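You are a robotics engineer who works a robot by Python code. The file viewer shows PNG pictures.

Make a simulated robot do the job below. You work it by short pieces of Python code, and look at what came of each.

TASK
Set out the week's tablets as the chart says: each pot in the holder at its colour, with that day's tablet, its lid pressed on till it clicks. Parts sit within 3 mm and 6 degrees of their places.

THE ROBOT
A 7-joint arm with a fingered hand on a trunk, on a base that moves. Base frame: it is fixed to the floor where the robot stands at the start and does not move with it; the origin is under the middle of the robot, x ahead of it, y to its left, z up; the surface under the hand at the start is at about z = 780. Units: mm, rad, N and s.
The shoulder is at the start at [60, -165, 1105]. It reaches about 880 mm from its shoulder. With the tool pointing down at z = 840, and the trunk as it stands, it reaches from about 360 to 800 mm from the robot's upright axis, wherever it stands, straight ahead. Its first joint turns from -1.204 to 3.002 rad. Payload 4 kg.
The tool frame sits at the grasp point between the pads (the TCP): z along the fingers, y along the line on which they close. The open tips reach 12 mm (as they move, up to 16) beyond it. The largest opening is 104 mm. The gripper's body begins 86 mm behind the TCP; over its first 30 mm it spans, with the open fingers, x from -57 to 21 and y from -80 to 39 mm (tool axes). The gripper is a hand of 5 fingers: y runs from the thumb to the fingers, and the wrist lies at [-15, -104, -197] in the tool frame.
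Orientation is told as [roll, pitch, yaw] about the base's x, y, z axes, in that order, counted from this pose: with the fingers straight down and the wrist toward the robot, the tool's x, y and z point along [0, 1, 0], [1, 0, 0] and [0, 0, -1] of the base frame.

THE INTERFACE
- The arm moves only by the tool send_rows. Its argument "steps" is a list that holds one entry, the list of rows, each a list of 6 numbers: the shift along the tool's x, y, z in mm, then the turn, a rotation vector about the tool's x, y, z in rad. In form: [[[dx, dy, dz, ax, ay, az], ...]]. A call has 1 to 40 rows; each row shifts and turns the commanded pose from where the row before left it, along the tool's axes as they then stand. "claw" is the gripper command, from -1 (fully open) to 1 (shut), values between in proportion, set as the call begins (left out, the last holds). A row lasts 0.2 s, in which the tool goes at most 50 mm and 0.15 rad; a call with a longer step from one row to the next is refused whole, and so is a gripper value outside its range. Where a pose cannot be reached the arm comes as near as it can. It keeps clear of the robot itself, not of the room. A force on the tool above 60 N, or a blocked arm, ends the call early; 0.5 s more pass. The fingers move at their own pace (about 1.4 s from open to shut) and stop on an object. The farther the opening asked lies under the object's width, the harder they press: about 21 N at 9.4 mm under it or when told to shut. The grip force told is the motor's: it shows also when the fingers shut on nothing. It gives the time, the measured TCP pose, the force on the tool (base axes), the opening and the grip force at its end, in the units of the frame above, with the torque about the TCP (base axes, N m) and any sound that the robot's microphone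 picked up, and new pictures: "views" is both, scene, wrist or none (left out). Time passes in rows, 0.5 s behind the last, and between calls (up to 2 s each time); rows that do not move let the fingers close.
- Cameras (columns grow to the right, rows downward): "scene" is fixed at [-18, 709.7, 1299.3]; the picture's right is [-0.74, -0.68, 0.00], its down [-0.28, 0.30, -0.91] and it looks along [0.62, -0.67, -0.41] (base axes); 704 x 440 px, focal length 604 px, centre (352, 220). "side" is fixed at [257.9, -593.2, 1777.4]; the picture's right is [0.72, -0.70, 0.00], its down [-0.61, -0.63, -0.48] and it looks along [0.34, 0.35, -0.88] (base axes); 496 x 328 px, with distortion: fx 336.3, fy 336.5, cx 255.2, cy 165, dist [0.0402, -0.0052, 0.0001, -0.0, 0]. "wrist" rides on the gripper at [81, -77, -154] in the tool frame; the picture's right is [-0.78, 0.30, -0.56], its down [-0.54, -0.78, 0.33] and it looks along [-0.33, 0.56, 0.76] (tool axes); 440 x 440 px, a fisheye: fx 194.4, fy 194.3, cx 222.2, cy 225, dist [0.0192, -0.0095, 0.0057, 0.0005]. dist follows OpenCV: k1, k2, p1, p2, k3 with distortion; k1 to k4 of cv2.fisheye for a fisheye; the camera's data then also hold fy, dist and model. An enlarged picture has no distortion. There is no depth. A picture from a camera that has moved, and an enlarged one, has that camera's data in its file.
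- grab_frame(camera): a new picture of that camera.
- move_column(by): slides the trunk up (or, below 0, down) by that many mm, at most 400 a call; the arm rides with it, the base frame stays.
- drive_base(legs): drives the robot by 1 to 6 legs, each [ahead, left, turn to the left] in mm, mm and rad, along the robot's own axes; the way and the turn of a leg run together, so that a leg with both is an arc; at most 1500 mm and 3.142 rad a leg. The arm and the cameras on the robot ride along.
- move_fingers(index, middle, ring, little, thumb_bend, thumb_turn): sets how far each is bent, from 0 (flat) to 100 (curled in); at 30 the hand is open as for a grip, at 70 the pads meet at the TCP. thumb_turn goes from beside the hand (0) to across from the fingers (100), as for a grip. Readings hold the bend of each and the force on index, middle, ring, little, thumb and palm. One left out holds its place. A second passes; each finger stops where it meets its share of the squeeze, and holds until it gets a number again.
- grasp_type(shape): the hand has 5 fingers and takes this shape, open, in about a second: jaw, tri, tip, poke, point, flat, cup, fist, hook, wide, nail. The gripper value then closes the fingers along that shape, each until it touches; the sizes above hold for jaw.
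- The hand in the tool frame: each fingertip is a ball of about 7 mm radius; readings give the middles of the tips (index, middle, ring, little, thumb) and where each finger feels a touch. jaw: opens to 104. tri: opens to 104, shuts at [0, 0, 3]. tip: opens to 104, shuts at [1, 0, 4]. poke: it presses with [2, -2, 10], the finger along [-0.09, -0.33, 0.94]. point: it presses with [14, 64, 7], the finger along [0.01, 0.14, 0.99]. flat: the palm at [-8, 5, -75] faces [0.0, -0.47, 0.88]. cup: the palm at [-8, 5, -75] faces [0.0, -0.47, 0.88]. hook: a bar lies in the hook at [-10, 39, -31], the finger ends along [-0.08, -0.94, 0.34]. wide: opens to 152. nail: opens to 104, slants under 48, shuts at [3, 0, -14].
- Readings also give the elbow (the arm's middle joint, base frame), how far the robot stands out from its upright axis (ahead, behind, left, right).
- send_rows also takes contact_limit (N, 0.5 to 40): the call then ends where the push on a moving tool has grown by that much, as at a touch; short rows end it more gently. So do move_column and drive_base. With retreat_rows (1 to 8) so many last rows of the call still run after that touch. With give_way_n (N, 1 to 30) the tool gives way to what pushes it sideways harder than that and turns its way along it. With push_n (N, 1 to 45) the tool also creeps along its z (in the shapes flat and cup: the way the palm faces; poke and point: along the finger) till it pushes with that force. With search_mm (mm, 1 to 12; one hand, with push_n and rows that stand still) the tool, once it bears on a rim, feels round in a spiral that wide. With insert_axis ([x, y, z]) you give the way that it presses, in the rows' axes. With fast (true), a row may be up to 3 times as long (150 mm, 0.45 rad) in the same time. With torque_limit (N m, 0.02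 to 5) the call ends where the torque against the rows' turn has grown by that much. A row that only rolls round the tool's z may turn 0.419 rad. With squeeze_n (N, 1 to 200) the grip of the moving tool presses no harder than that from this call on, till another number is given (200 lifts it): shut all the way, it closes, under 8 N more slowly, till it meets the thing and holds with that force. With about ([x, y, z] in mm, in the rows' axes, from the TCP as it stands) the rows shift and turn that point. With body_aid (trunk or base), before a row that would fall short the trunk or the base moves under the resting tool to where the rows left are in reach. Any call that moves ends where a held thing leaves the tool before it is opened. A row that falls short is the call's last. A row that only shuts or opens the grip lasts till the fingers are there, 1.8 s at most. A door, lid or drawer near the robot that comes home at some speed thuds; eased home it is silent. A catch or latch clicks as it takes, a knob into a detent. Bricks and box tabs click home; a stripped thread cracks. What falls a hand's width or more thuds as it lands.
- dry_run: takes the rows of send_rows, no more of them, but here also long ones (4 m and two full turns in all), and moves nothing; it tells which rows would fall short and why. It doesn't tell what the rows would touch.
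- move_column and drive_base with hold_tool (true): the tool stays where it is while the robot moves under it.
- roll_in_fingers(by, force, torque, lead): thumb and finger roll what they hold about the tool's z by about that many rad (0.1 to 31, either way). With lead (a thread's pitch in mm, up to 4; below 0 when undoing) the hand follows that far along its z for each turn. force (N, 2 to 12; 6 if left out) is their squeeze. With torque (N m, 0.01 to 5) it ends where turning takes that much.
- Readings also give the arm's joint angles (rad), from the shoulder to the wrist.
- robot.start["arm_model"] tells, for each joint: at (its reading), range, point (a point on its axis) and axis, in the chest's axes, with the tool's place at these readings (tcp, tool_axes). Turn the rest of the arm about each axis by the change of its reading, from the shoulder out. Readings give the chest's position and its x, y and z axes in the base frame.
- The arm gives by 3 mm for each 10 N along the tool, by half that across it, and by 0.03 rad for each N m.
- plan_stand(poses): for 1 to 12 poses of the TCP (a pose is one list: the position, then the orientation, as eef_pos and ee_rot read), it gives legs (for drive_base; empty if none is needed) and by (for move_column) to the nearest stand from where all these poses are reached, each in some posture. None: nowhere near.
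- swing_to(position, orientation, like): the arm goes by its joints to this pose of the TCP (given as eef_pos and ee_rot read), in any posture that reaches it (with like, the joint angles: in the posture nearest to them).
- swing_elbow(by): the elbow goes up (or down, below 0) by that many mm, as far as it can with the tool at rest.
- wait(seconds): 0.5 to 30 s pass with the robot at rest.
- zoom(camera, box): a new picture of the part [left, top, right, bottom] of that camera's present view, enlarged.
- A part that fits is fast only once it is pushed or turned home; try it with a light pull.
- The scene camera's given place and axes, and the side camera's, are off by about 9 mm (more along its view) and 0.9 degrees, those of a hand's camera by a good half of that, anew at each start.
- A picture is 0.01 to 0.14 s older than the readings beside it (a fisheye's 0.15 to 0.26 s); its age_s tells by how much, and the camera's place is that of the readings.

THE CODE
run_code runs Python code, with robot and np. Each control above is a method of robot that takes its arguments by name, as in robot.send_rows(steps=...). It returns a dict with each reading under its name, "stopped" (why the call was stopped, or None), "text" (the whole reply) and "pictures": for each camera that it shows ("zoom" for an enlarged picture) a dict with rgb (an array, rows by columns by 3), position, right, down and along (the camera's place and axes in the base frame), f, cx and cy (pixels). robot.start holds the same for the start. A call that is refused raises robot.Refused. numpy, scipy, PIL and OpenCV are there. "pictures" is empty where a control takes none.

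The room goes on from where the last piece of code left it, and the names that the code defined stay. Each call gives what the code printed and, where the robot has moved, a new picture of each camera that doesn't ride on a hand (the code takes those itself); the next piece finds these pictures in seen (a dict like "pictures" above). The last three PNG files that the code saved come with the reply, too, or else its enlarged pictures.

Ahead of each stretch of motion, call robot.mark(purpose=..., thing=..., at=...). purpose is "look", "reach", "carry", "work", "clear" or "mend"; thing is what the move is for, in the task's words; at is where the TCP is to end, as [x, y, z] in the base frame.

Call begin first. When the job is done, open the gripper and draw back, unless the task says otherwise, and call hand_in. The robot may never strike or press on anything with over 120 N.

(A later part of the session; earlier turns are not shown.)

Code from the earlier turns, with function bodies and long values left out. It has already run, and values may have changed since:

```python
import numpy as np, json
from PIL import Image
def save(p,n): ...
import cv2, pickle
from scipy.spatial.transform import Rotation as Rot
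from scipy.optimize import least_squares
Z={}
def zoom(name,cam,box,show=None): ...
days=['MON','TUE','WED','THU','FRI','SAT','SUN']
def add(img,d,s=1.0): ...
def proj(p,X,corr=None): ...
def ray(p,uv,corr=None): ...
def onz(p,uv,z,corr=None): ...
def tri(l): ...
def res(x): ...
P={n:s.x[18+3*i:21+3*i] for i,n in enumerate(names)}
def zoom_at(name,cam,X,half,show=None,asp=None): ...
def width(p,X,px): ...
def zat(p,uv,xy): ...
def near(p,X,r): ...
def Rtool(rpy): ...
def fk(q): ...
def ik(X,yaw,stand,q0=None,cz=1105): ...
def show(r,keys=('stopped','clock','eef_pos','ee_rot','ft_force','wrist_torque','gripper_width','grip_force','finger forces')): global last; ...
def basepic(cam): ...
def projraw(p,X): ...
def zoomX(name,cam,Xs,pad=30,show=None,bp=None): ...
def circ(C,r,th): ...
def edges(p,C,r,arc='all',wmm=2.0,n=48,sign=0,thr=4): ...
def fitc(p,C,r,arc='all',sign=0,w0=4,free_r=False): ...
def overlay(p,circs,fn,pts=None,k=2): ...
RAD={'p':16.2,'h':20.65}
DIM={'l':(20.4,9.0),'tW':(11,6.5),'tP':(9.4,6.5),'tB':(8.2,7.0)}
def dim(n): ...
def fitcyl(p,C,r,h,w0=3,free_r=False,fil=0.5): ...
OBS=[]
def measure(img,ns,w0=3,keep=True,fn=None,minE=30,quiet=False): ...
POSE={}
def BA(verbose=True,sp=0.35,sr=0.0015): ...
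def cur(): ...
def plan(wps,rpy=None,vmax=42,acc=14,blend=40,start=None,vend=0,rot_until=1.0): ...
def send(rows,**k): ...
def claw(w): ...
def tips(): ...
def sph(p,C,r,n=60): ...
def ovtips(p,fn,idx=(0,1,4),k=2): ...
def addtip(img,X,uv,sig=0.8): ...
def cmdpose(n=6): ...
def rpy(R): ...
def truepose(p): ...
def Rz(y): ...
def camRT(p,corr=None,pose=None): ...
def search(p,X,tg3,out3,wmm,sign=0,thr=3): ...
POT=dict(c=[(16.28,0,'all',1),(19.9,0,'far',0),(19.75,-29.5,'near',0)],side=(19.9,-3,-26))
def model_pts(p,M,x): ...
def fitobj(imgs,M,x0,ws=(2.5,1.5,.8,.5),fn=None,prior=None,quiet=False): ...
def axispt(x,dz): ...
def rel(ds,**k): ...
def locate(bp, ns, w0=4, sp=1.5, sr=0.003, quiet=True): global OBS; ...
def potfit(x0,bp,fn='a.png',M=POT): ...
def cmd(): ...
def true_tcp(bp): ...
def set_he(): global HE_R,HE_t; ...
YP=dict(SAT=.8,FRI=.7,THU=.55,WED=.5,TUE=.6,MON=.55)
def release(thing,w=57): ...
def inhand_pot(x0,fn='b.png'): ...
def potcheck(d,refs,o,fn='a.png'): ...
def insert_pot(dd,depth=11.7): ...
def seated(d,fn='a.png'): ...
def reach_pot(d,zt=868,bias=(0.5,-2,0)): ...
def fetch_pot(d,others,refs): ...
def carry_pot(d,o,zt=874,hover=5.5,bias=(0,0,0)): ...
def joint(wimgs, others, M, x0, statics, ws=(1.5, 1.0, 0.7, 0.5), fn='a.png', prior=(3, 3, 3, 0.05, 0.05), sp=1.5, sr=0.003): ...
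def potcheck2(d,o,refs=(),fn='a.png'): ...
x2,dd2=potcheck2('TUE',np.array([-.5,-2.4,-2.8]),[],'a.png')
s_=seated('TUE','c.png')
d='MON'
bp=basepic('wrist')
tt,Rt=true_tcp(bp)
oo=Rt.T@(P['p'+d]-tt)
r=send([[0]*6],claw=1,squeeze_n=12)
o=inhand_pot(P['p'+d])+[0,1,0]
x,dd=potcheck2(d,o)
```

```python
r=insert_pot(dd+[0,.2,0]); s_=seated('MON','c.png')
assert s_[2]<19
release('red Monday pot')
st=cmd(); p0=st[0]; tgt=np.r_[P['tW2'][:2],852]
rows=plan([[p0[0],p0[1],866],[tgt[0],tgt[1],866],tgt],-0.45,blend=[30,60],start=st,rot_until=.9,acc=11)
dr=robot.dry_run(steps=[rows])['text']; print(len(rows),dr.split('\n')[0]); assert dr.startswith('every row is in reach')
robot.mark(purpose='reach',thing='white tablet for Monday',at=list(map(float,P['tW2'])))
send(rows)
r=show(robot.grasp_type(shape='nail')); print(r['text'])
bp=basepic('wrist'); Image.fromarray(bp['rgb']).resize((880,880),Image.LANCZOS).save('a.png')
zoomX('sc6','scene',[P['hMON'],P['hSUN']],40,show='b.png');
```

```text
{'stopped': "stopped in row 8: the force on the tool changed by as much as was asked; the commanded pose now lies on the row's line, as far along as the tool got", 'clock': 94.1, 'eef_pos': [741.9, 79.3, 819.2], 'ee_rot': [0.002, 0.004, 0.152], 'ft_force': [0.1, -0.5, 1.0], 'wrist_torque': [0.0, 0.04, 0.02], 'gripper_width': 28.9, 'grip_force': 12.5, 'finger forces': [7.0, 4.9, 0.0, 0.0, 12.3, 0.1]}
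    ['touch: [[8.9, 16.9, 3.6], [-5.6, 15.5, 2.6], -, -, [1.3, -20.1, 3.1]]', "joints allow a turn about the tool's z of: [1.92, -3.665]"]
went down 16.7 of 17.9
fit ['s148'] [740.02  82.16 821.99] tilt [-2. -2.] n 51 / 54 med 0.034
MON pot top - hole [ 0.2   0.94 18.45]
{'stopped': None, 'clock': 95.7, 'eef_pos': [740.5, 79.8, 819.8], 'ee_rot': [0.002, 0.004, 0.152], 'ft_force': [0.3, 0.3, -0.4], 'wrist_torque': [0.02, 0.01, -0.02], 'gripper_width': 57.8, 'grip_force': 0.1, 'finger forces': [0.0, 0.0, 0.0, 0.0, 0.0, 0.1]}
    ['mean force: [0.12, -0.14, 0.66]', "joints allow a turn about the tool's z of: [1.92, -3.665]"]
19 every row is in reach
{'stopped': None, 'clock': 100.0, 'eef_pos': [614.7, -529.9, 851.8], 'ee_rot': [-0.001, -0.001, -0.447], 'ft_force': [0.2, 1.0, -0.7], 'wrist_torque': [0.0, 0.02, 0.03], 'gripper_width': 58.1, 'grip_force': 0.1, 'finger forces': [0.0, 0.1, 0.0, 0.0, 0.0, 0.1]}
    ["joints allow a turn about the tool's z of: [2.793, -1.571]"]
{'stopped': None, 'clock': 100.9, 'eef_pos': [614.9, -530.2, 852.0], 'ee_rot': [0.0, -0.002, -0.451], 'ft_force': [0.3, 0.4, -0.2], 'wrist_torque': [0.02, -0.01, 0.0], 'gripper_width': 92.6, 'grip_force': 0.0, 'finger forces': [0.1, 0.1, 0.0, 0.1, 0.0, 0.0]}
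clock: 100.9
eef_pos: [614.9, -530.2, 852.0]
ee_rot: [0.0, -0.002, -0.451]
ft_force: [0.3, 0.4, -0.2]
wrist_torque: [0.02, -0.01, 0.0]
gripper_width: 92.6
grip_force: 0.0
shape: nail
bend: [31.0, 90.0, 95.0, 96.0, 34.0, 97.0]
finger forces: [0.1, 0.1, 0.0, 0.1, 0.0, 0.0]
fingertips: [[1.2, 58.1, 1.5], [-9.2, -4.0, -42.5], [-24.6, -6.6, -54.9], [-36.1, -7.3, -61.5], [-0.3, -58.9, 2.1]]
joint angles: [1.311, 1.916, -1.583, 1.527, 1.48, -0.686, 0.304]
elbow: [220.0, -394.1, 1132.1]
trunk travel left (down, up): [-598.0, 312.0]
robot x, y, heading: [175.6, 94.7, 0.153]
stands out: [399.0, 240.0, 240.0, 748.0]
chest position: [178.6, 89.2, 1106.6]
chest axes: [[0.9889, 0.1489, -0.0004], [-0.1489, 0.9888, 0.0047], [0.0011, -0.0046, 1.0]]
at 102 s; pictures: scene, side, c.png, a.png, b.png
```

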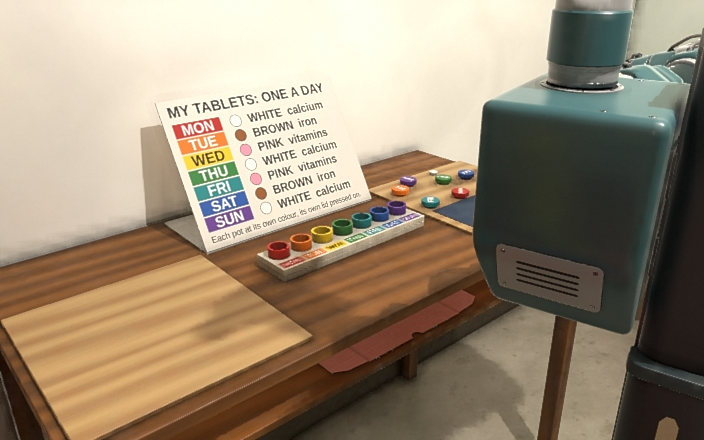

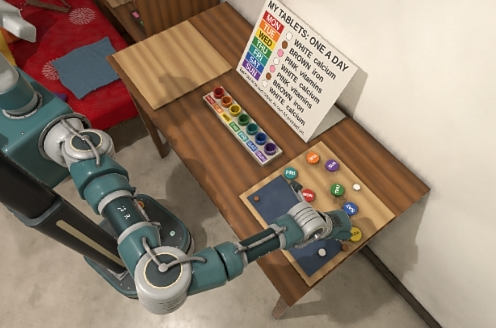

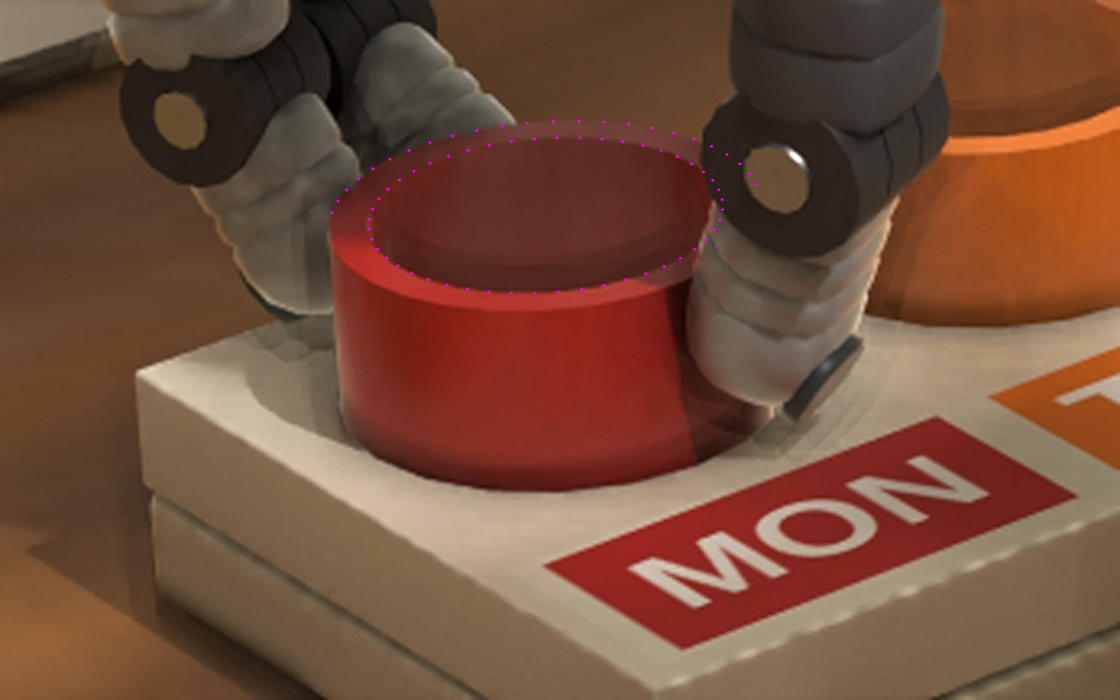

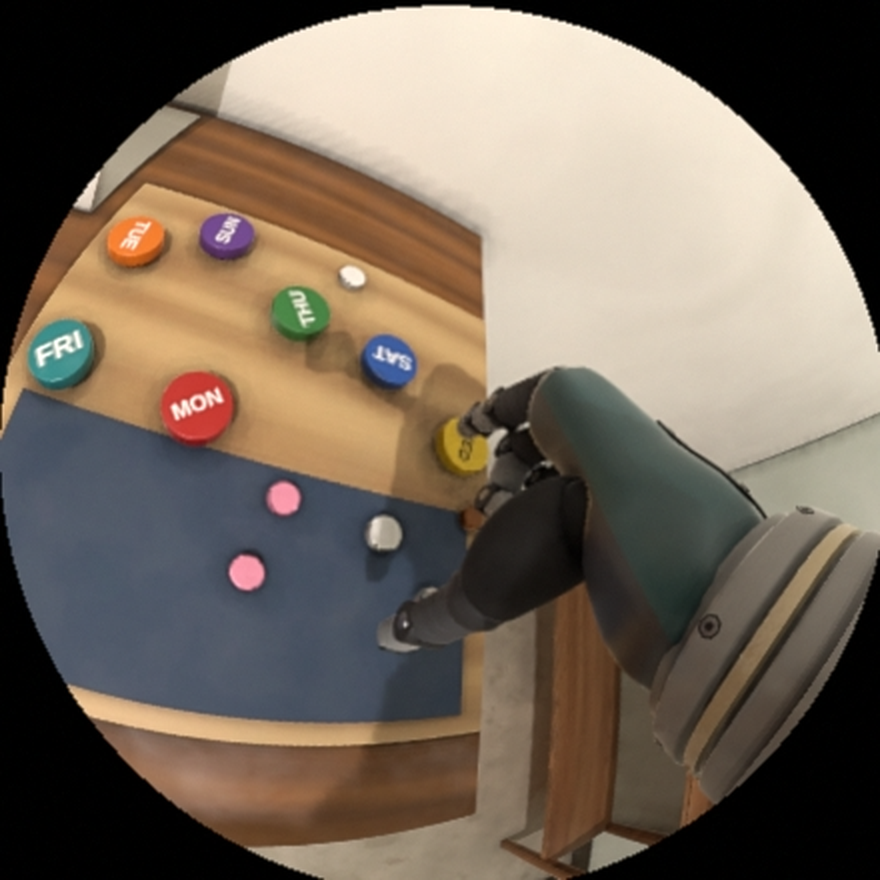

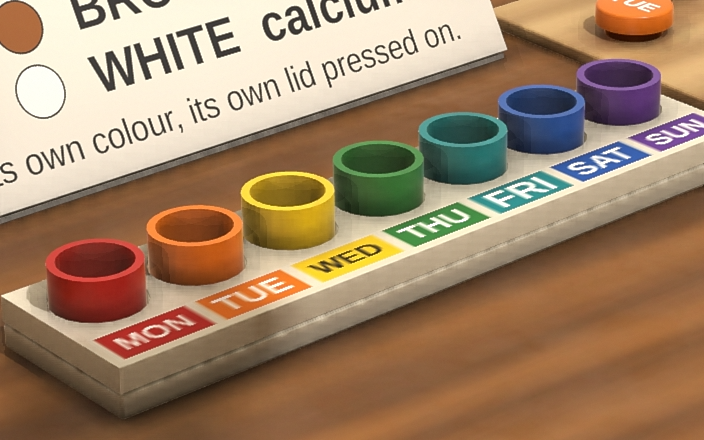

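```python
Q_=['q'+d for d in days]
for d in days: P['q'+d]=P['h'+d]+[0,0,18.2]
for i,grp in enumerate([Q_[:2],Q_[2:4],Q_[4:]]):
    zoomX('sq%d'%i,'scene',[P[n] for n in grp],30); measure('sq%d'%i,grp,2)
    zoomX('dq%d'%i,'side',[P[n] for n in grp],30); measure('dq%d'%i,grp,2,fn='c.png')
DIM.update(tW=(10.8,6.5),tP=(9.1,6.5),tB=(8.1,7.0))
ims=[]
for n in ['lMON','lTUE','lTHU','lFRI','lSAT','lSUN','tW1','tW2','tP1','tP2','tB2']:
    p=zoomX('w9'+n,'wrist',[P[n]],30 if n[0]=='l' else 22,bp=bp); o=measure('w9'+n,[n],3,keep=n!='tB2')
    C=o.get(n,P[n]); ims.append(cv2.resize(overlay(p,[(C-[0,0,.5],dim(n)[0]),(C-[0,0,dim(n)[1]],dim(n)[0])],None),(400,400),interpolation=cv2.INTER_AREA))
ims.append(ims[-1]*0)
Image.fromarray(np.concatenate([np.concatenate(ims[i:i+4],1) for i in(0,4,8)])).save('a.png')
OBS[:]=[o for o in OBS if not(o['n']=='hMON' and o['img'].startswith('v13'))]
BA(2,sp=1.2,sr=0.002); set_he()
```

```text
sq0 qMON [0.42 0.29] 16.39 48 0.04 
sq0 qTUE [-0.44  0.71] 16.38 48 0.05 
dq0 qMON [0.18 0.53] 16.39 48 0.03 
dq0 qTUE [-0.69  0.98] 16.4 48 0.05 
sq1 qWED [0.66 0.07] 16.35 48 0.04 
sq1 qTHU [ 0.32 -0.68] 16.39 48 0.03 
dq1 qWED [0.62 0.24] 16.4 48 0.04 
dq1 qTHU [ 0.35 -0.55] 16.4 48 0.02 
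sq2 qFRI [-0.35 -0.11] 16.37 48 0.02 
sq2 qSAT [-0.2   0.94] 16.37 48 0.04 
sq2 qSUN [-0.9   1.13] 16.37 48 0.04 
dq2 qFRI [-0.56 -0.06] 16.38 48 0.02 
dq2 qSAT [-0.34  0.88] 16.39 48 0.04 
dq2 qSUN [-1.07  1.1 ] 16.4 48 0.04 
w9lMON lMON [0.19 0.84] 20.65 46 0.05 
w9lTUE lTUE [0.79 1.68] 20.89 48 0.15 
w9lTHU lTHU [0.52 0.88] 20.74 45 0.16 
w9lFRI lFRI [0.28 1.39] 20.68 45 0.08 
w9lSAT lSAT [0.61 0.88] 20.78 48 0.11 
w9lSUN lSUN [0.91 1.36] 20.93 47 0.17 
w9tW1 tW1 [0.66 0.66] 10.54 48 0.1 
w9tW2 tW2 [0.03 0.56] 10.54 47 0.03 
w9tP1 tP1 [-0.48  0.35] 8.96 48 0.04 
w9tP2 tP2 [0.1 0.8] 9.01 42 0.02 
w9tB2 tB2 [0.41 0.52] 7.95 39 0.06 
cost 81.1 832 radii [16.313 20.673]
scene [-4.11  1.33 -1.7 ] [8.1 1.2 8. ]
side [-1.69  2.29  3.94] [-6.3  8.7 -2.2]
wrist [3.07 1.77 4.12] [-6.  -6.2 -3.7]
wrist sd [0.44 0.41 0.74] [1.2 1.1 1. ]
(np.float64(505.7), np.float64(293.8), np.float64(1020.4)) [ 0.68 -0.89 -0.88] [-0.8  0.5  1. ]
(np.float64(506.9), np.float64(288.5), np.float64(969.0)) [1.84 0.27 0.13] [ 0.5 -0.6 -1. ]
(np.float64(531.7), np.float64(376.3), np.float64(970.8)) [-0.71  0.09  0.15] [ 0.3 -0.8 -0.5]
(np.float64(541.6), np.float64(477.0), np.float64(971.4)) [-0.94  0.69 -0.52] [-0.6 -0.1  0.8]
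(np.float64(580.7), np.float64(-423.8), np.float64(1006.7)) [-0.02  0.05 -1.07] [-0.7  0.4 -1.1]
(np.float64(580.7), np.float64(-423.8), np.float64(1006.8)) [-0.31  0.15 -0.13] [ 0.1  0.2 -0.1]
(np.float64(603.8), np.float64(70.5), np.float64(1187.2)) [-0.2   0.06 -0.3 ] [0.8 1.4 0.8]
(np.float64(615.9), np.float64(372.0), np.float64(969.4)) [-0.65 -0.02  0.38] [-0.1 -0.2 -0.5]
(np.float64(619.0), np.float64(-141.1), np.float64(972.3)) [ 1.35  0.5  -0.31] [ 0.8 -0.8 -0.5]
(np.float64(620.9), np.float64(-141.8), np.float64(986.2)) [ 0.62 -0.03  1.58] [ 0.6 -0.2  1.1]
(np.float64(624.1), np.float64(-143.2), np.float64(992.3)) [ 1.07  0.34 -0.28] [-0.3  0.  -0.4]
(np.float64(625.6), np.float64(-98.4), np.float64(993.7)) [-0.11 -1.42 -0.  ] [ 0.4 -0.5 -0.8]
(np.float64(631.8), np.float64(-50.3), np.float64(994.0)) [-0.57 -0.04 -1.35] [0.1 0.6 0.4]
(np.float64(631.9), np.float64(-50.4), np.float64(993.6)) [-0.95 -0.1   1.13] [ 0.4  0.5 -0. ]
(np.float64(635.3), np.float64(0.7), np.float64(992.3)) [-0.31  0.53 -0.65] [0.6 0.3 0.1]
(np.float64(641.1), np.float64(50.5), np.float64(990.4)) [-0.43 -0.69  0.85] [-0.5  0.   0.3]
(np.float64(645.8), np.float64(340.4), np.float64(969.3)) [ 0.27  0.43 -0.28] [ 0.2 -0.   0.1]
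(np.float64(684.3), np.float64(410.8), np.float64(968.9)) [1.17 0.2  0.93] [-0.5 -0.4  0.6]
(np.float64(708.3), np.float64(321.5), np.float64(969.6)) [-0.21  0.35  0.78] [ 0.5 -0.1  0.3]
start [ 1.11  2.42 -0.51] [-2.7 -0.1 -0.6]
hFRI [ 716.88 -117.31  803.67] [-0.2  0.4  0.1] [0.6 0.6 0.6]
hMON [739.74  81.15 803.6 ] [-0.1 -0.1  0.1] [0.6 0.5 0.6]
hSAT [ 711.17 -166.91  803.69] [-0.2  0.5  0.1] [0.6 0.6 0.6]
hSUN [ 705.56 -216.61  803.66] [-0.2  0.5  0.1] [0.6 0.6 0.6]
hTHU [722.59 -67.69 803.65] [-0.2  0.3  0.1] [0.6 0.5 0.6]
hTUE [734.02  31.58 803.62] [-0.1  0.1  0.1] [0.6 0.5 0.6]
hWED [728.32 -18.04 803.63] [-0.1  0.2  0.1] [0.6 0.5 0.6]
lFRI [ 692.34 -320.99  802.59] [-0.3  0.7  0.2] [0.7 0.8 0.7]
lMON [ 673.87 -412.33  802.57] [-0.3  0.8  0.2] [0.7 0.8 0.7]
lSAT [ 734.23 -531.7   802.56] [-0.4  1.2  0.2] [0.9 1.  0.7]
lSUN [ 811.91 -396.39  802.59] [-0.6  0.8  0.2] [0.8 0.9 0.7]
lTHU [ 755.56 -463.77  802.58] [-0.5  1.   0.2] [0.8 0.9 0.7]
lTUE [ 787.57 -334.01  802.6 ] [-0.5  0.8  0.2] [0.8 0.8 0.7]
lWED [ 679.53 -590.32  802.57] [-0.4  1.2  0.2] [0.9 1.1 0.7]
pFRI [726.92 378.33 817.8 ] [ 0.1 -0.5 -0. ] [0.7 0.5 0.6]
pMON [750.84 307.04 817.77] [ 0.1 -0.4 -0. ] [0.6 0.5 0.6]
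pSAT [652.46 474.94 817.75] [ 0.3 -0.6 -0. ] [0.7 0.5 0.6]
pSUN [606.57 233.18 817.81] [ 0.3 -0.2 -0. ] [0.5 0.4 0.6]
pTHU [639.02 348.73 817.8 ] [ 0.3 -0.4 -0. ] [0.6 0.4 0.6]
pTUE [794.75 394.23 817.78] [ 0.  -0.7 -0. ] [0.7 0.5 0.6]
pWED [815.52 295.32 817.76] [-0.1 -0.4 -0. ] [0.7 0.5 0.6]
qFRI [ 716.39 -117.37  821.87] [-0.7  0.3  0.1] [0.6 0.6 0.6]
qMON [739.89  81.68 821.88] [0.1 0.5 0.1] [0.6 0.5 0.6]
qSAT [ 710.9  -166.01  821.85] [-0.5  1.4  0.1] [0.6 0.6 0.6]
qSUN [ 704.56 -215.44  821.85] [-1.2  1.7  0.1] [0.6 0.6 0.6]
qTHU [722.89 -68.28 821.87] [ 0.1 -0.3  0.1] [0.6 0.6 0.6]
qTUE [733.33  32.52 821.89] [-0.8  1.   0.1] [0.6 0.5 0.6]
qWED [728.88 -17.87 821.87] [0.4 0.3 0.1] [0.6 0.5 0.6]
tB1 [ 552.14 -306.72  797.22] [-0.   0.8  0.2] [0.6 0.7 0.7]
tB2 [ 627.88 -594.57  797.13] [-0.3  1.3  0.3] [1.  1.  1.1]
tP1 [ 590.24 -448.38  796.92] [-0.3  0.8  0.3] [0.7 0.9 0.8]
tP2 [ 631.03 -467.21  796.8 ] [-0.3  1.1  0.3] [0.8 0.9 0.8]
tW1 [ 811.04 -500.61  794.81] [-0.7  0.9  0.2] [1.  1.  0.9]
tW2 [ 615.24 -528.19  796.79] [-0.3  1.1  0.3] [0.8 1.  0.8]
tW3 [ 571.18 -558.11  796.94] [-0.2  1.2  0.3] [0.9 1.  1.1]
at 115 s; pictures: c.png, a.png
```

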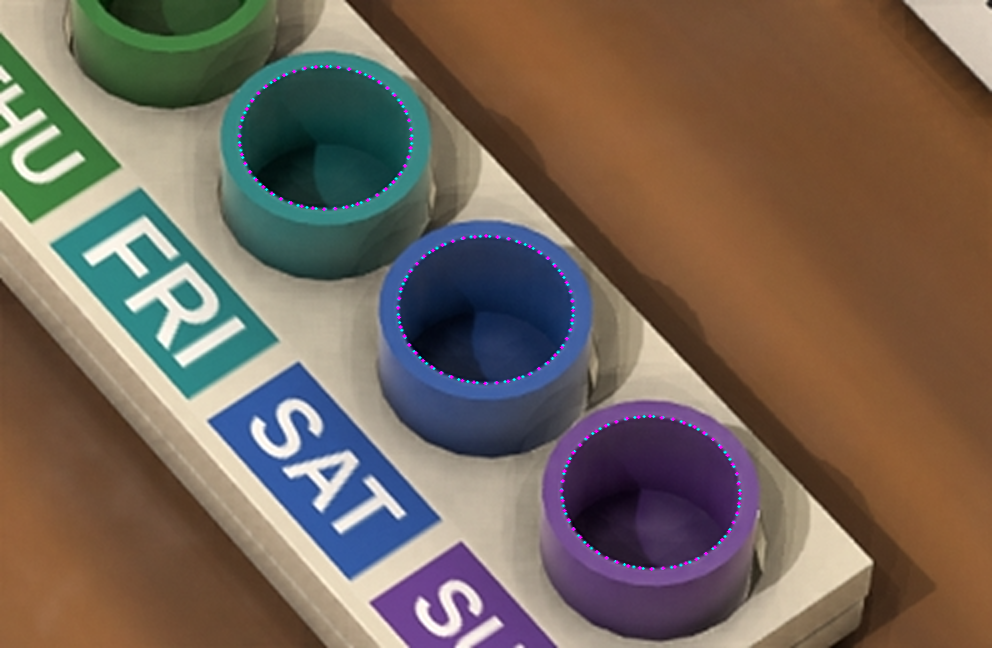

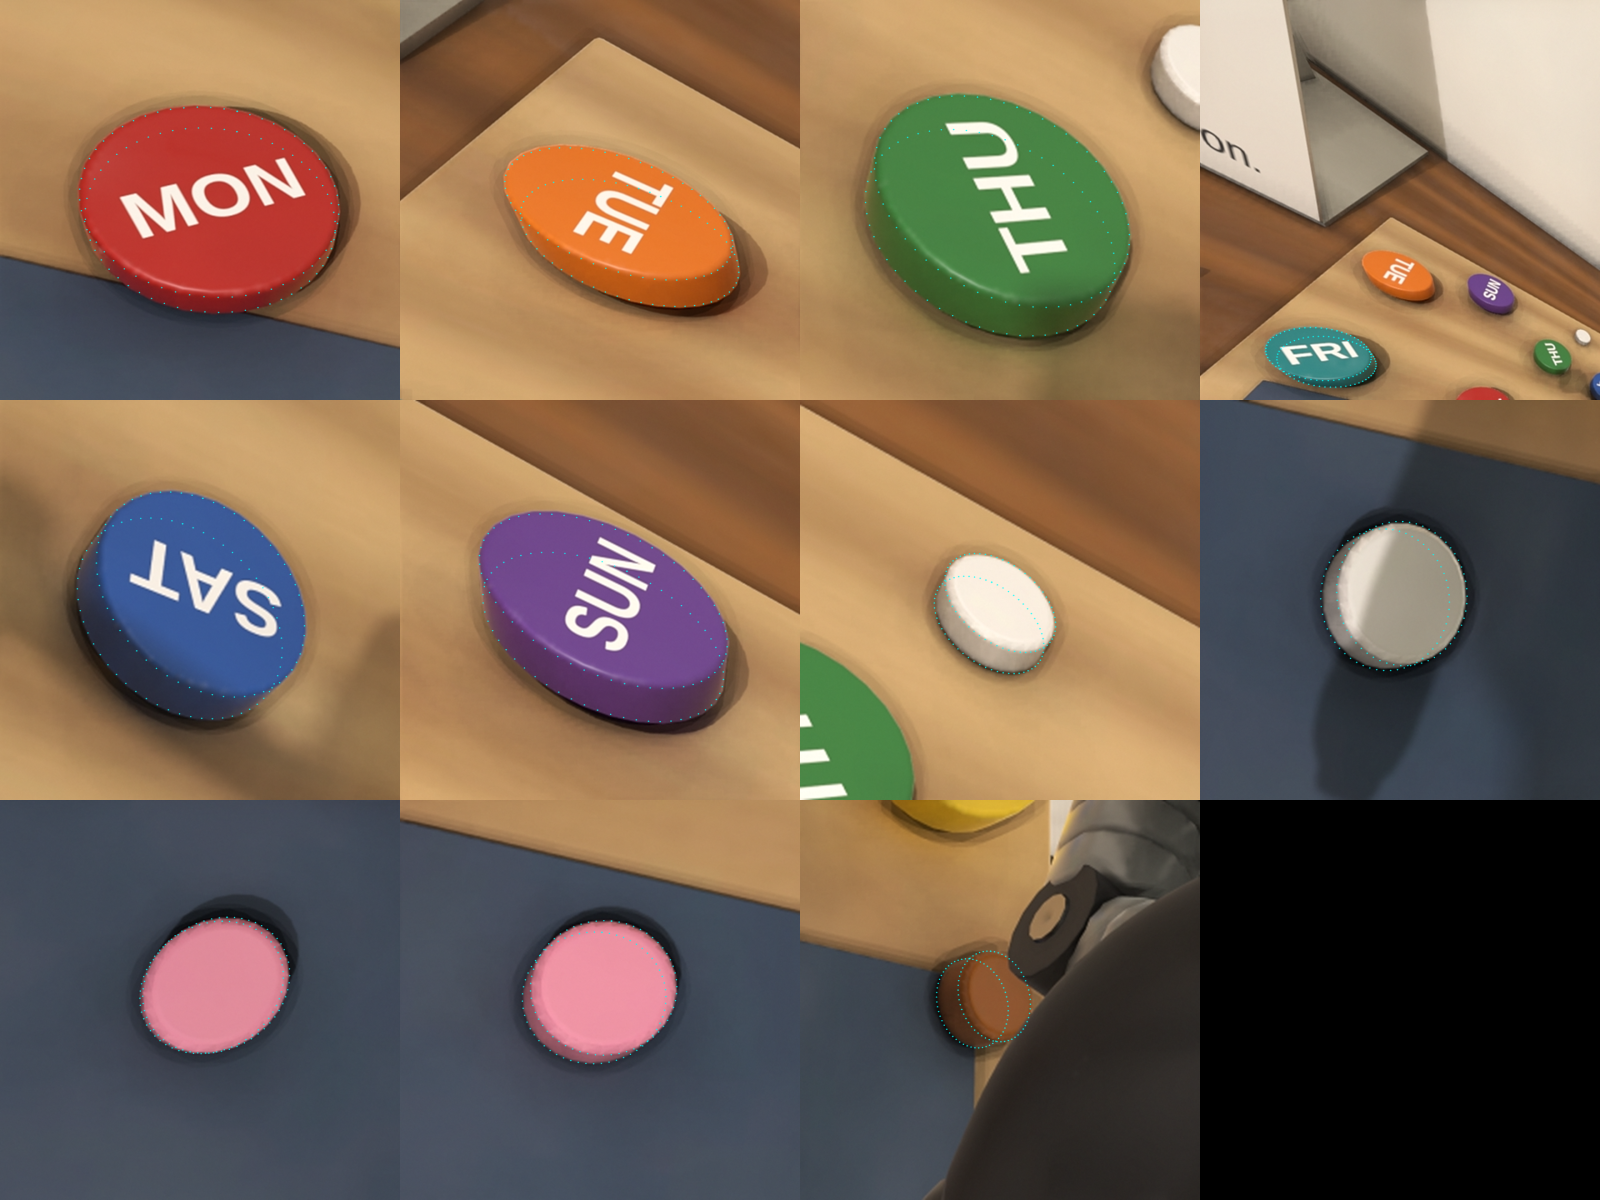

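```python
DIM.update(tW=(10.55,6.5),tP=(9.0,6.5),tB=(8.0,7.0),l=(20.65,9.0))
bp=basepic('wrist'); locate(bp,['lMON','lTHU','lSAT','tW2','tP1','tP2'],w0=3); tt,Rt=true_tcp(bp); st=cmd(); print('true',tt,rpy(Rt)*1e3,'cmd',st[0],rpy(st[1])*1e3)
YT=-0.45
tgt=np.r_[(P['tW2']-Rz(YT)@[2,0,0])[:2],808]-np.r_[(tt-st[0])[:2],0]
r=send(plan([tgt],YT,start=st,vmax=12,acc=8)+[[0]*6],claw=claw(31)); print(r['text'])
bp=basepic('wrist'); locate(bp,['lMON','lTHU','lSAT','tW2','tP1','tP2'],w0=3); tt,Rt=true_tcp(bp); print('true',tt,rpy(Rt)*1e3,'tablet in hand',Rt.T@(P['tW2']-tt))
T=tt+np.array(r['fingertips'])@Rt.T
p=zoomX('w10','wrist',[T[0],T[4],P['tW2']],18,bp=bp); overlay(p,[(P['tW2'],10.5)],'a.png',np.concatenate([sph(p,T[i],7) for i in(0,4)]))
p=zoomX('d10','side',[T[0],T[4],P['tW2']],35); overlay(p,[(P['tW2'],10.5)],'b.png',np.concatenate([sph(p,T[i],7) for i in(0,4)]));
```

```text
view ['lMON', 'lTHU', 'lSAT', 'tW2', 'tP1', 'tP2'] [-0.02  0.02 -0.86] [-0.3  0.6 -1.3] cost 1.2
true [ 616.478 -529.976  851.421] [   0.491   -0.642 -451.764] cmd [ 615.417 -529.226  852.879] [   0.612   -0.695 -449.304]
{'stopped': None, 'clock': 122.4, 'eef_pos': [614.0, -529.0, 807.6], 'ee_rot': [0.0, -0.002, -0.451], 'ft_force': [0.8, -0.3, 0.0], 'wrist_torque': [0.02, 0.02, 0.01], 'gripper_width': 31.7, 'grip_force': 0.0, 'finger forces': [0.0, 0.0, 0.1, 0.0, 0.1, 0.1]}
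    ["joints allow a turn about the tool's z of: [2.793, 0.0]"]
clock: 122.4
eef_pos: [614.0, -529.0, 807.6]
ee_rot: [0.0, -0.002, -0.451]
ft_force: [0.8, -0.3, 0.0]
wrist_torque: [0.02, 0.02, 0.01]
gripper_width: 31.7
grip_force: 0.0
shape: nail
bend: [70.0, 93.0, 95.0, 96.0, 50.0, 100.0]
finger forces: [0.0, 0.0, 0.1, 0.0, 0.1, 0.1]
fingertips: [[2.2, 23.0, -13.9], [-8.2, -3.9, -46.5], [-24.6, -6.6, -54.9], [-36.1, -7.3, -61.5], [1.6, -22.9, -15.0]]
joint angles: [1.274, 1.88, -1.688, 1.503, 1.466, -0.55, 0.349]
elbow: [229.7, -400.3, 1130.8]
joints allow a turn about the tool's z of: [2.793, 0.0]
trunk travel left (down, up): [-598.0, 312.0]
robot x, y, heading: [175.6, 94.7, 0.153]
stands out: [397.0, 240.0, 240.0, 747.0]
chest position: [178.7, 89.2, 1106.6]
chest axes: [[0.9889, 0.1489, -0.0004], [-0.1489, 0.9888, 0.0047], [0.0011, -0.0046, 1.0]]
view ['lMON', 'lTHU', 'lSAT', 'tW2', 'tP1', 'tP2'] [ 0.16 -0.48 -0.9 ] [-0.3  1.  -0.3] cost 0.9
true [ 614.543 -529.256  807.081] [  -1.801   -2.115 -453.334] tablet in hand [ 1.278  0.14  10.292]
at 122 s; pictures: scene, side, a.png, b.png
```

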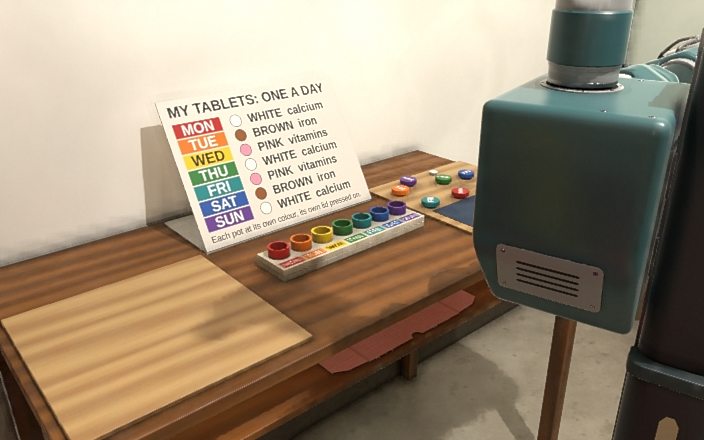

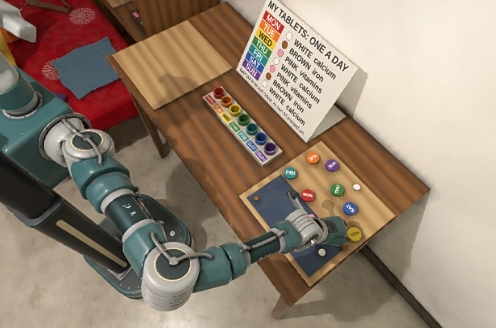

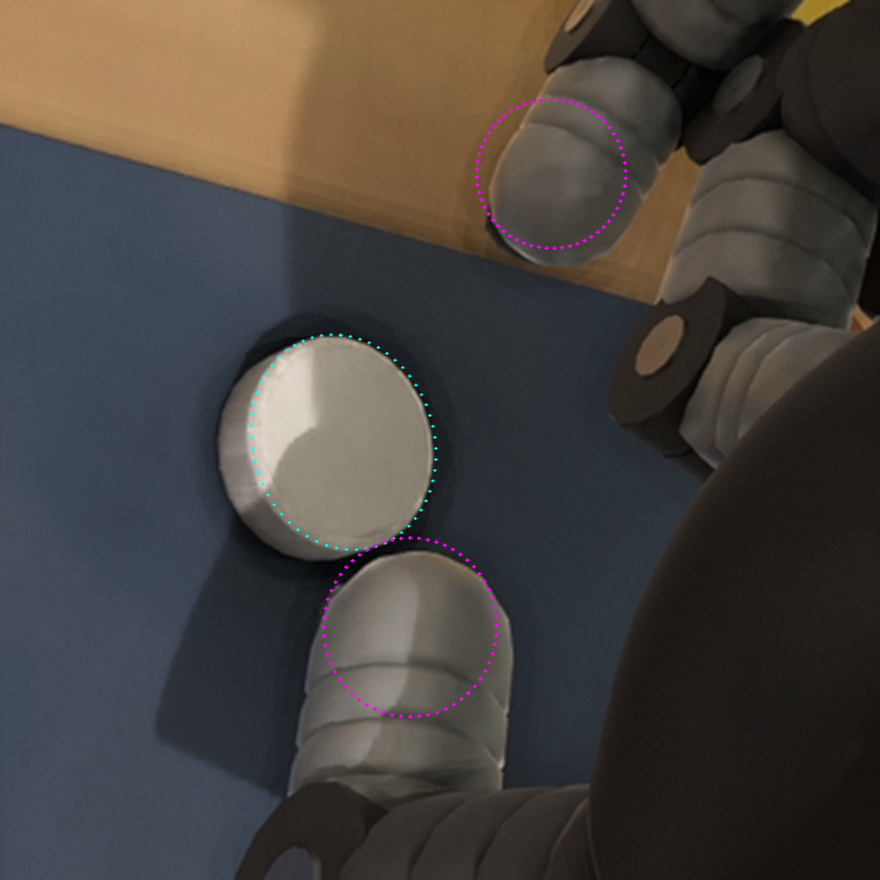

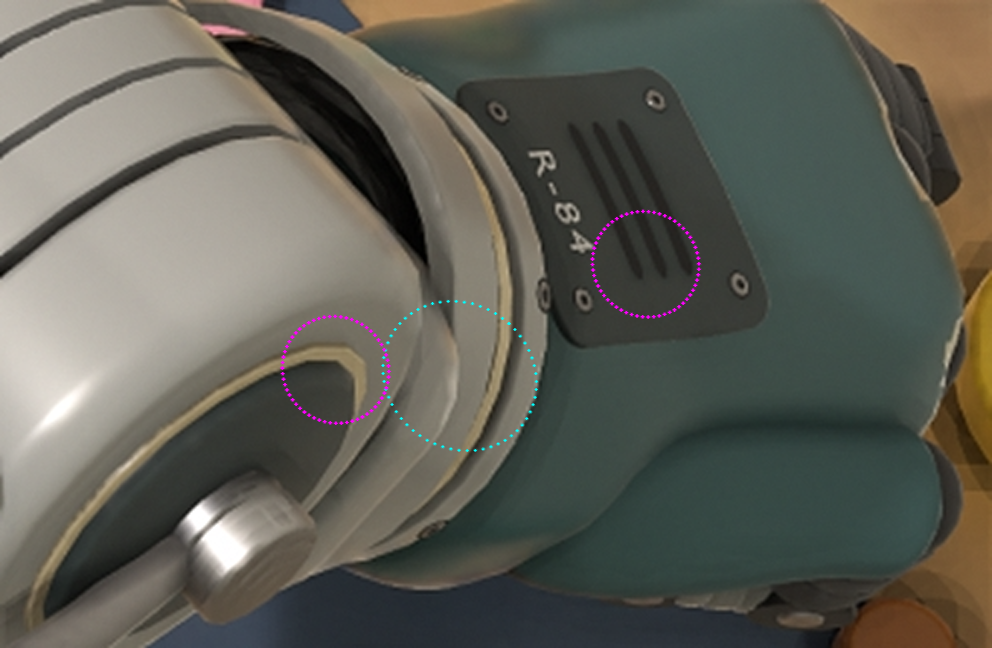

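```python
PIN=np.array([0.9,-1.6,0])
dl=Rt@(Rt.T@(P['tW2']-tt)-PIN); print(dl)
r=rel([[dl[0]*.6,dl[1]*.6,-5],[dl[0]*.4,dl[1]*.4,-5],[0,0,-5],[0,0,-4],[0,0,-3],[0,0,-2],[0,0,-2],[0,0,-2]],contact_limit=2.5)
print(r['fingertips'],r.get('touch'))
bp=basepic('wrist'); locate(bp,['lMON','lTHU','lSAT','tP1','tP2'],w0=3); tt,Rt=true_tcp(bp); print('true',tt,rpy(Rt)*1e3,'tablet in hand',Rt.T@(P['tW2']-tt))
T=tt+np.array(r['fingertips'])@Rt.T
p=zoomX('w11','wrist',[T[0],T[4],P['tW2']],18,bp=bp); overlay(p,[(P['tW2'],10.5)],'a.png');
```

```text
[  1.741  -0.449 -10.289]
{'stopped': "stopped in row 8: the force on the tool changed by as much as was asked; the commanded pose now lies on the row's line, as far along as the tool got", 'clock': 124.6, 'eef_pos': [616.2, -530.1, 783.1], 'ee_rot': [0.0, -0.004, -0.451], 'ft_force': [-0.3, 0.2, 1.5], 'wrist_torque': [-0.01, -0.03, -0.01], 'gripper_width': 30.7, 'grip_force': 0.0, 'finger forces': [1.7, 0.0, 0.0, 0.1, 0.0, 0.0]}
    ['touch: [[5.9, 18.8, -6.4], -, -, -, -]', "joints allow a turn about the tool's z of: [0.0, 0.0]"]
[[2.0, 21.7, -13.6], [-8.2, -3.9, -46.5], [-24.6, -6.6, -54.9], [-36.1, -7.3, -61.5], [1.6, -23.5, -15.3]] [[5.9, 18.8, -6.4], None, None, None, None]
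view ['lMON', 'lTHU', 'lSAT', 'tP1', 'tP2'] [ 0.33  0.26 -1.73] [ 0.2  0.6 -1.9] cost 1.3
true [ 617.487 -529.547  782.144] [   0.335   -1.588 -452.449] tablet in hand [  0.239  -2.589 -14.647]
at 125 s; pictures: scene, side, a.png
```

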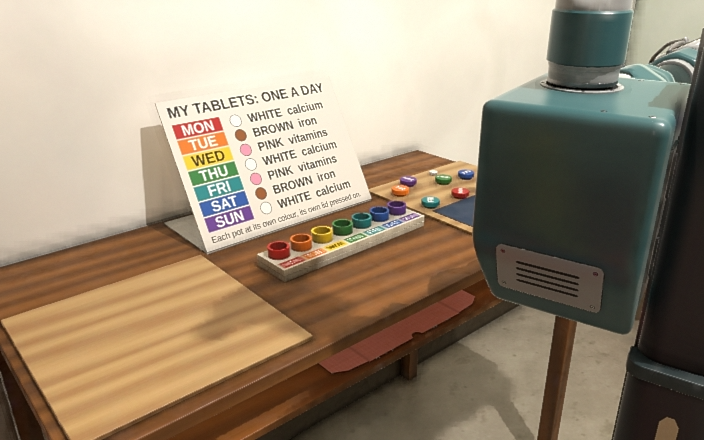

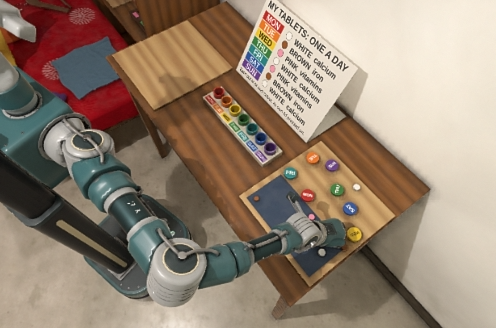

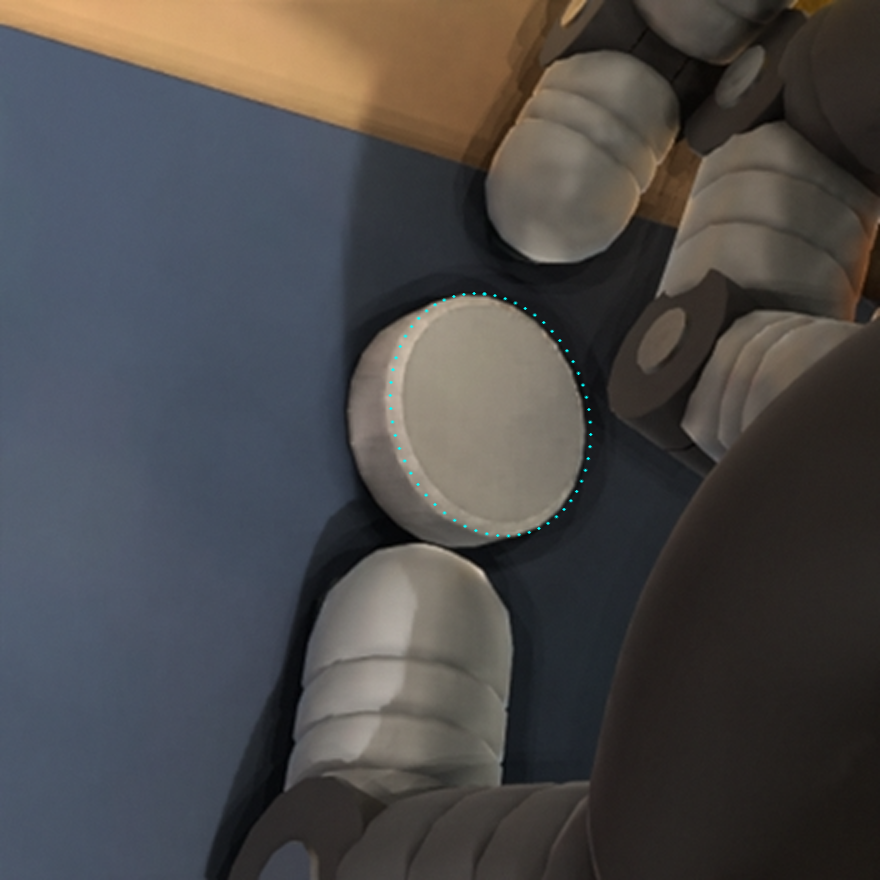

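```python
r=send([[0]*6],claw=1,squeeze_n=5,push_n=3); print(r['fingertips'])
bp=basepic('wrist'); locate(bp,['lMON','lTHU','lSAT','tP1','tP2'],w0=3); tt,Rt=true_tcp(bp); print('true',tt,rpy(Rt)*1e3,'tablet in hand',Rt.T@(P['tW2']-tt))
p=zoomX('w12','wrist',[P['tW2']],28,bp=bp); overlay(p,[(P['tW2'],10.5)],'a.png')
st=cmd(); p0=st[0]; print(p0)
tgt=np.r_[P['qMON'][:2],822]
rows=plan([[p0[0],p0[1],848],[tgt[0],tgt[1],848],tgt],-0.2,blend=[30,20],start=st,rot_until=.85,acc=8)
print(len(rows),robot.dry_run(steps=[rows])['text'])
```

```text
{'stopped': None, 'clock': 126.3, 'eef_pos': [615.0, -528.9, 782.4], 'ee_rot': [0.0, -0.004, -0.451], 'ft_force': [-1.6, -0.5, 4.4], 'wrist_torque': [0.03, -0.04, 0.01], 'gripper_width': 16.6, 'grip_force': 5.0, 'finger forces': [7.8, 0.0, 0.0, 0.1, 5.7, 0.1]}
    ['touch: [[4.3, 11.6, -10.2], -, -, -, [3.0, -10.7, -13.7]]', "joints allow a turn about the tool's z of: [0.0, 0.0]"]
[[2.9, 14.0, -13.0], [-9.4, -4.1, -53.7], [-24.9, -6.6, -62.5], [-36.0, -6.9, -67.5], [3.1, -16.6, -15.9]]
view ['lMON', 'lTHU', 'lSAT', 'tP1', 'tP2'] [ 1.39  1.01 -0.22] [ 0.3 -0.6 -0.4] cost 1.1
true [ 616.938 -529.968  781.776] [   0.144   -4.298 -453.961] tablet in hand [  0.852  -2.24  -15.02 ]
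[ 615.984 -529.843  781.978]
22 every row is in reach
fingertips at the last pose, as now bent (base frame): [[755.0, 81.0, 836.0], [734.0, 73.0, 876.0], [728.0, 58.0, 884.0], [726.0, 48.0, 890.0], [724.0, 88.0, 837.0]]
at 126 s; pictures: scene, side, a.png
```

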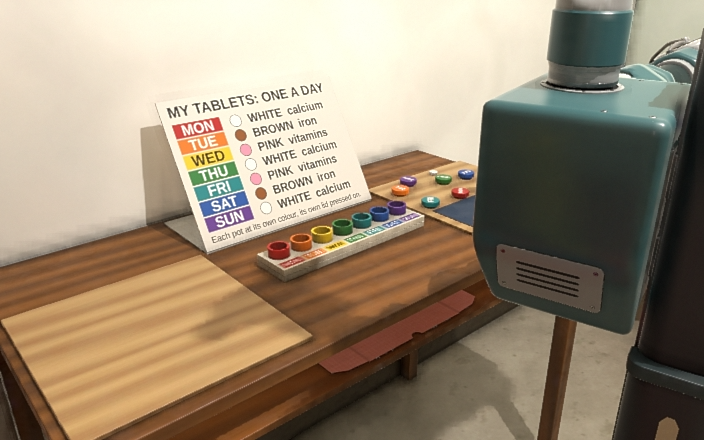

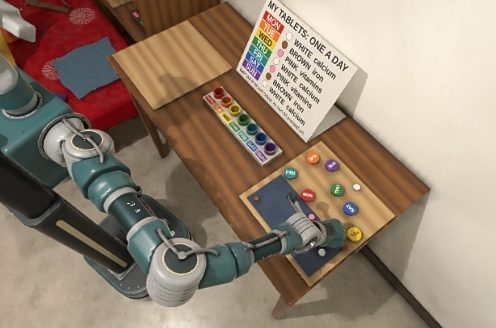

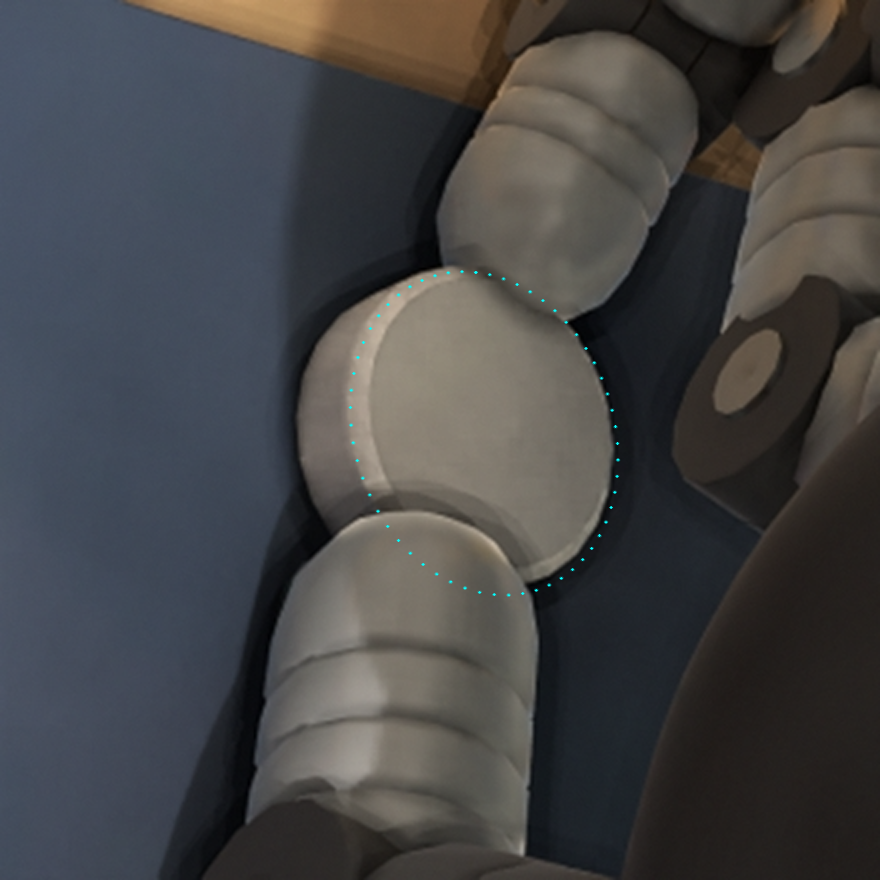

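```python
robot.mark(purpose='carry',thing='white tablet for Monday',at=[float(P['qMON'][0]),float(P['qMON'][1]),817.])
r=rel([[0,0,5],[0,0,8],[0,0,8],[0,0,0]]); print(r['fingertips'])
bp=basepic('wrist'); locate(bp,['lMON','lTHU','lSAT','tP1','tP2'],w0=3); tt,Rt=true_tcp(bp)
def TAB(n):
    r_,h=dim(n); return dict(c=[(r_-.1,-.7,'far',0),(r_-.1,-h+.6,'near',0)],side=(r_,-1.5,-h+1.5))
x0=np.r_[tt+Rt@[.85,-2,-15],0,0]
p=zoomX('w13','wrist',[x0[:3]],24,bp=bp); x=fitobj(['w13'],TAB('tW2'),x0,ws=(2,1.5,1,.6),prior=[2,2,1,.1,.1],fn='a.png'); print('in hand',Rt.T@(x[:3]-tt))
```

```text
{'stopped': None, 'clock': 127.6, 'eef_pos': [615.8, -529.3, 802.8], 'ee_rot': [0.0, -0.002, -0.451], 'ft_force': [-0.2, 0.0, -1.0], 'wrist_torque': [0.01, -0.01, 0.01], 'gripper_width': 15.6, 'grip_force': 4.9, 'finger forces': [4.6, 0.1, 0.0, 0.1, 4.4, 0.1]}
    ['touch: [[3.0, 9.7, -11.7], -, -, -, [2.9, -11.0, -13.3]]', "joints allow a turn about the tool's z of: [2.793, 0.0]"]
[[2.9, 14.0, -13.0], [-9.0, -2.6, -56.9], [-25.1, -6.3, -64.3], [-36.1, -5.7, -68.7], [3.2, -15.7, -14.8]]
view ['lMON', 'lTHU', 'lSAT', 'tP1', 'tP2'] [ 0.91  1.53 -1.68] [ 1.2  0.6 -1.2] cost 2.3
fit ['w13'] [ 616.33 -526.99  816.82] tilt [-47. -14.] n 46 / 49 med 0.026
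in hand [  1.258  -2.071 -14.834]
at 128 s; pictures: scene, side, a.png
```

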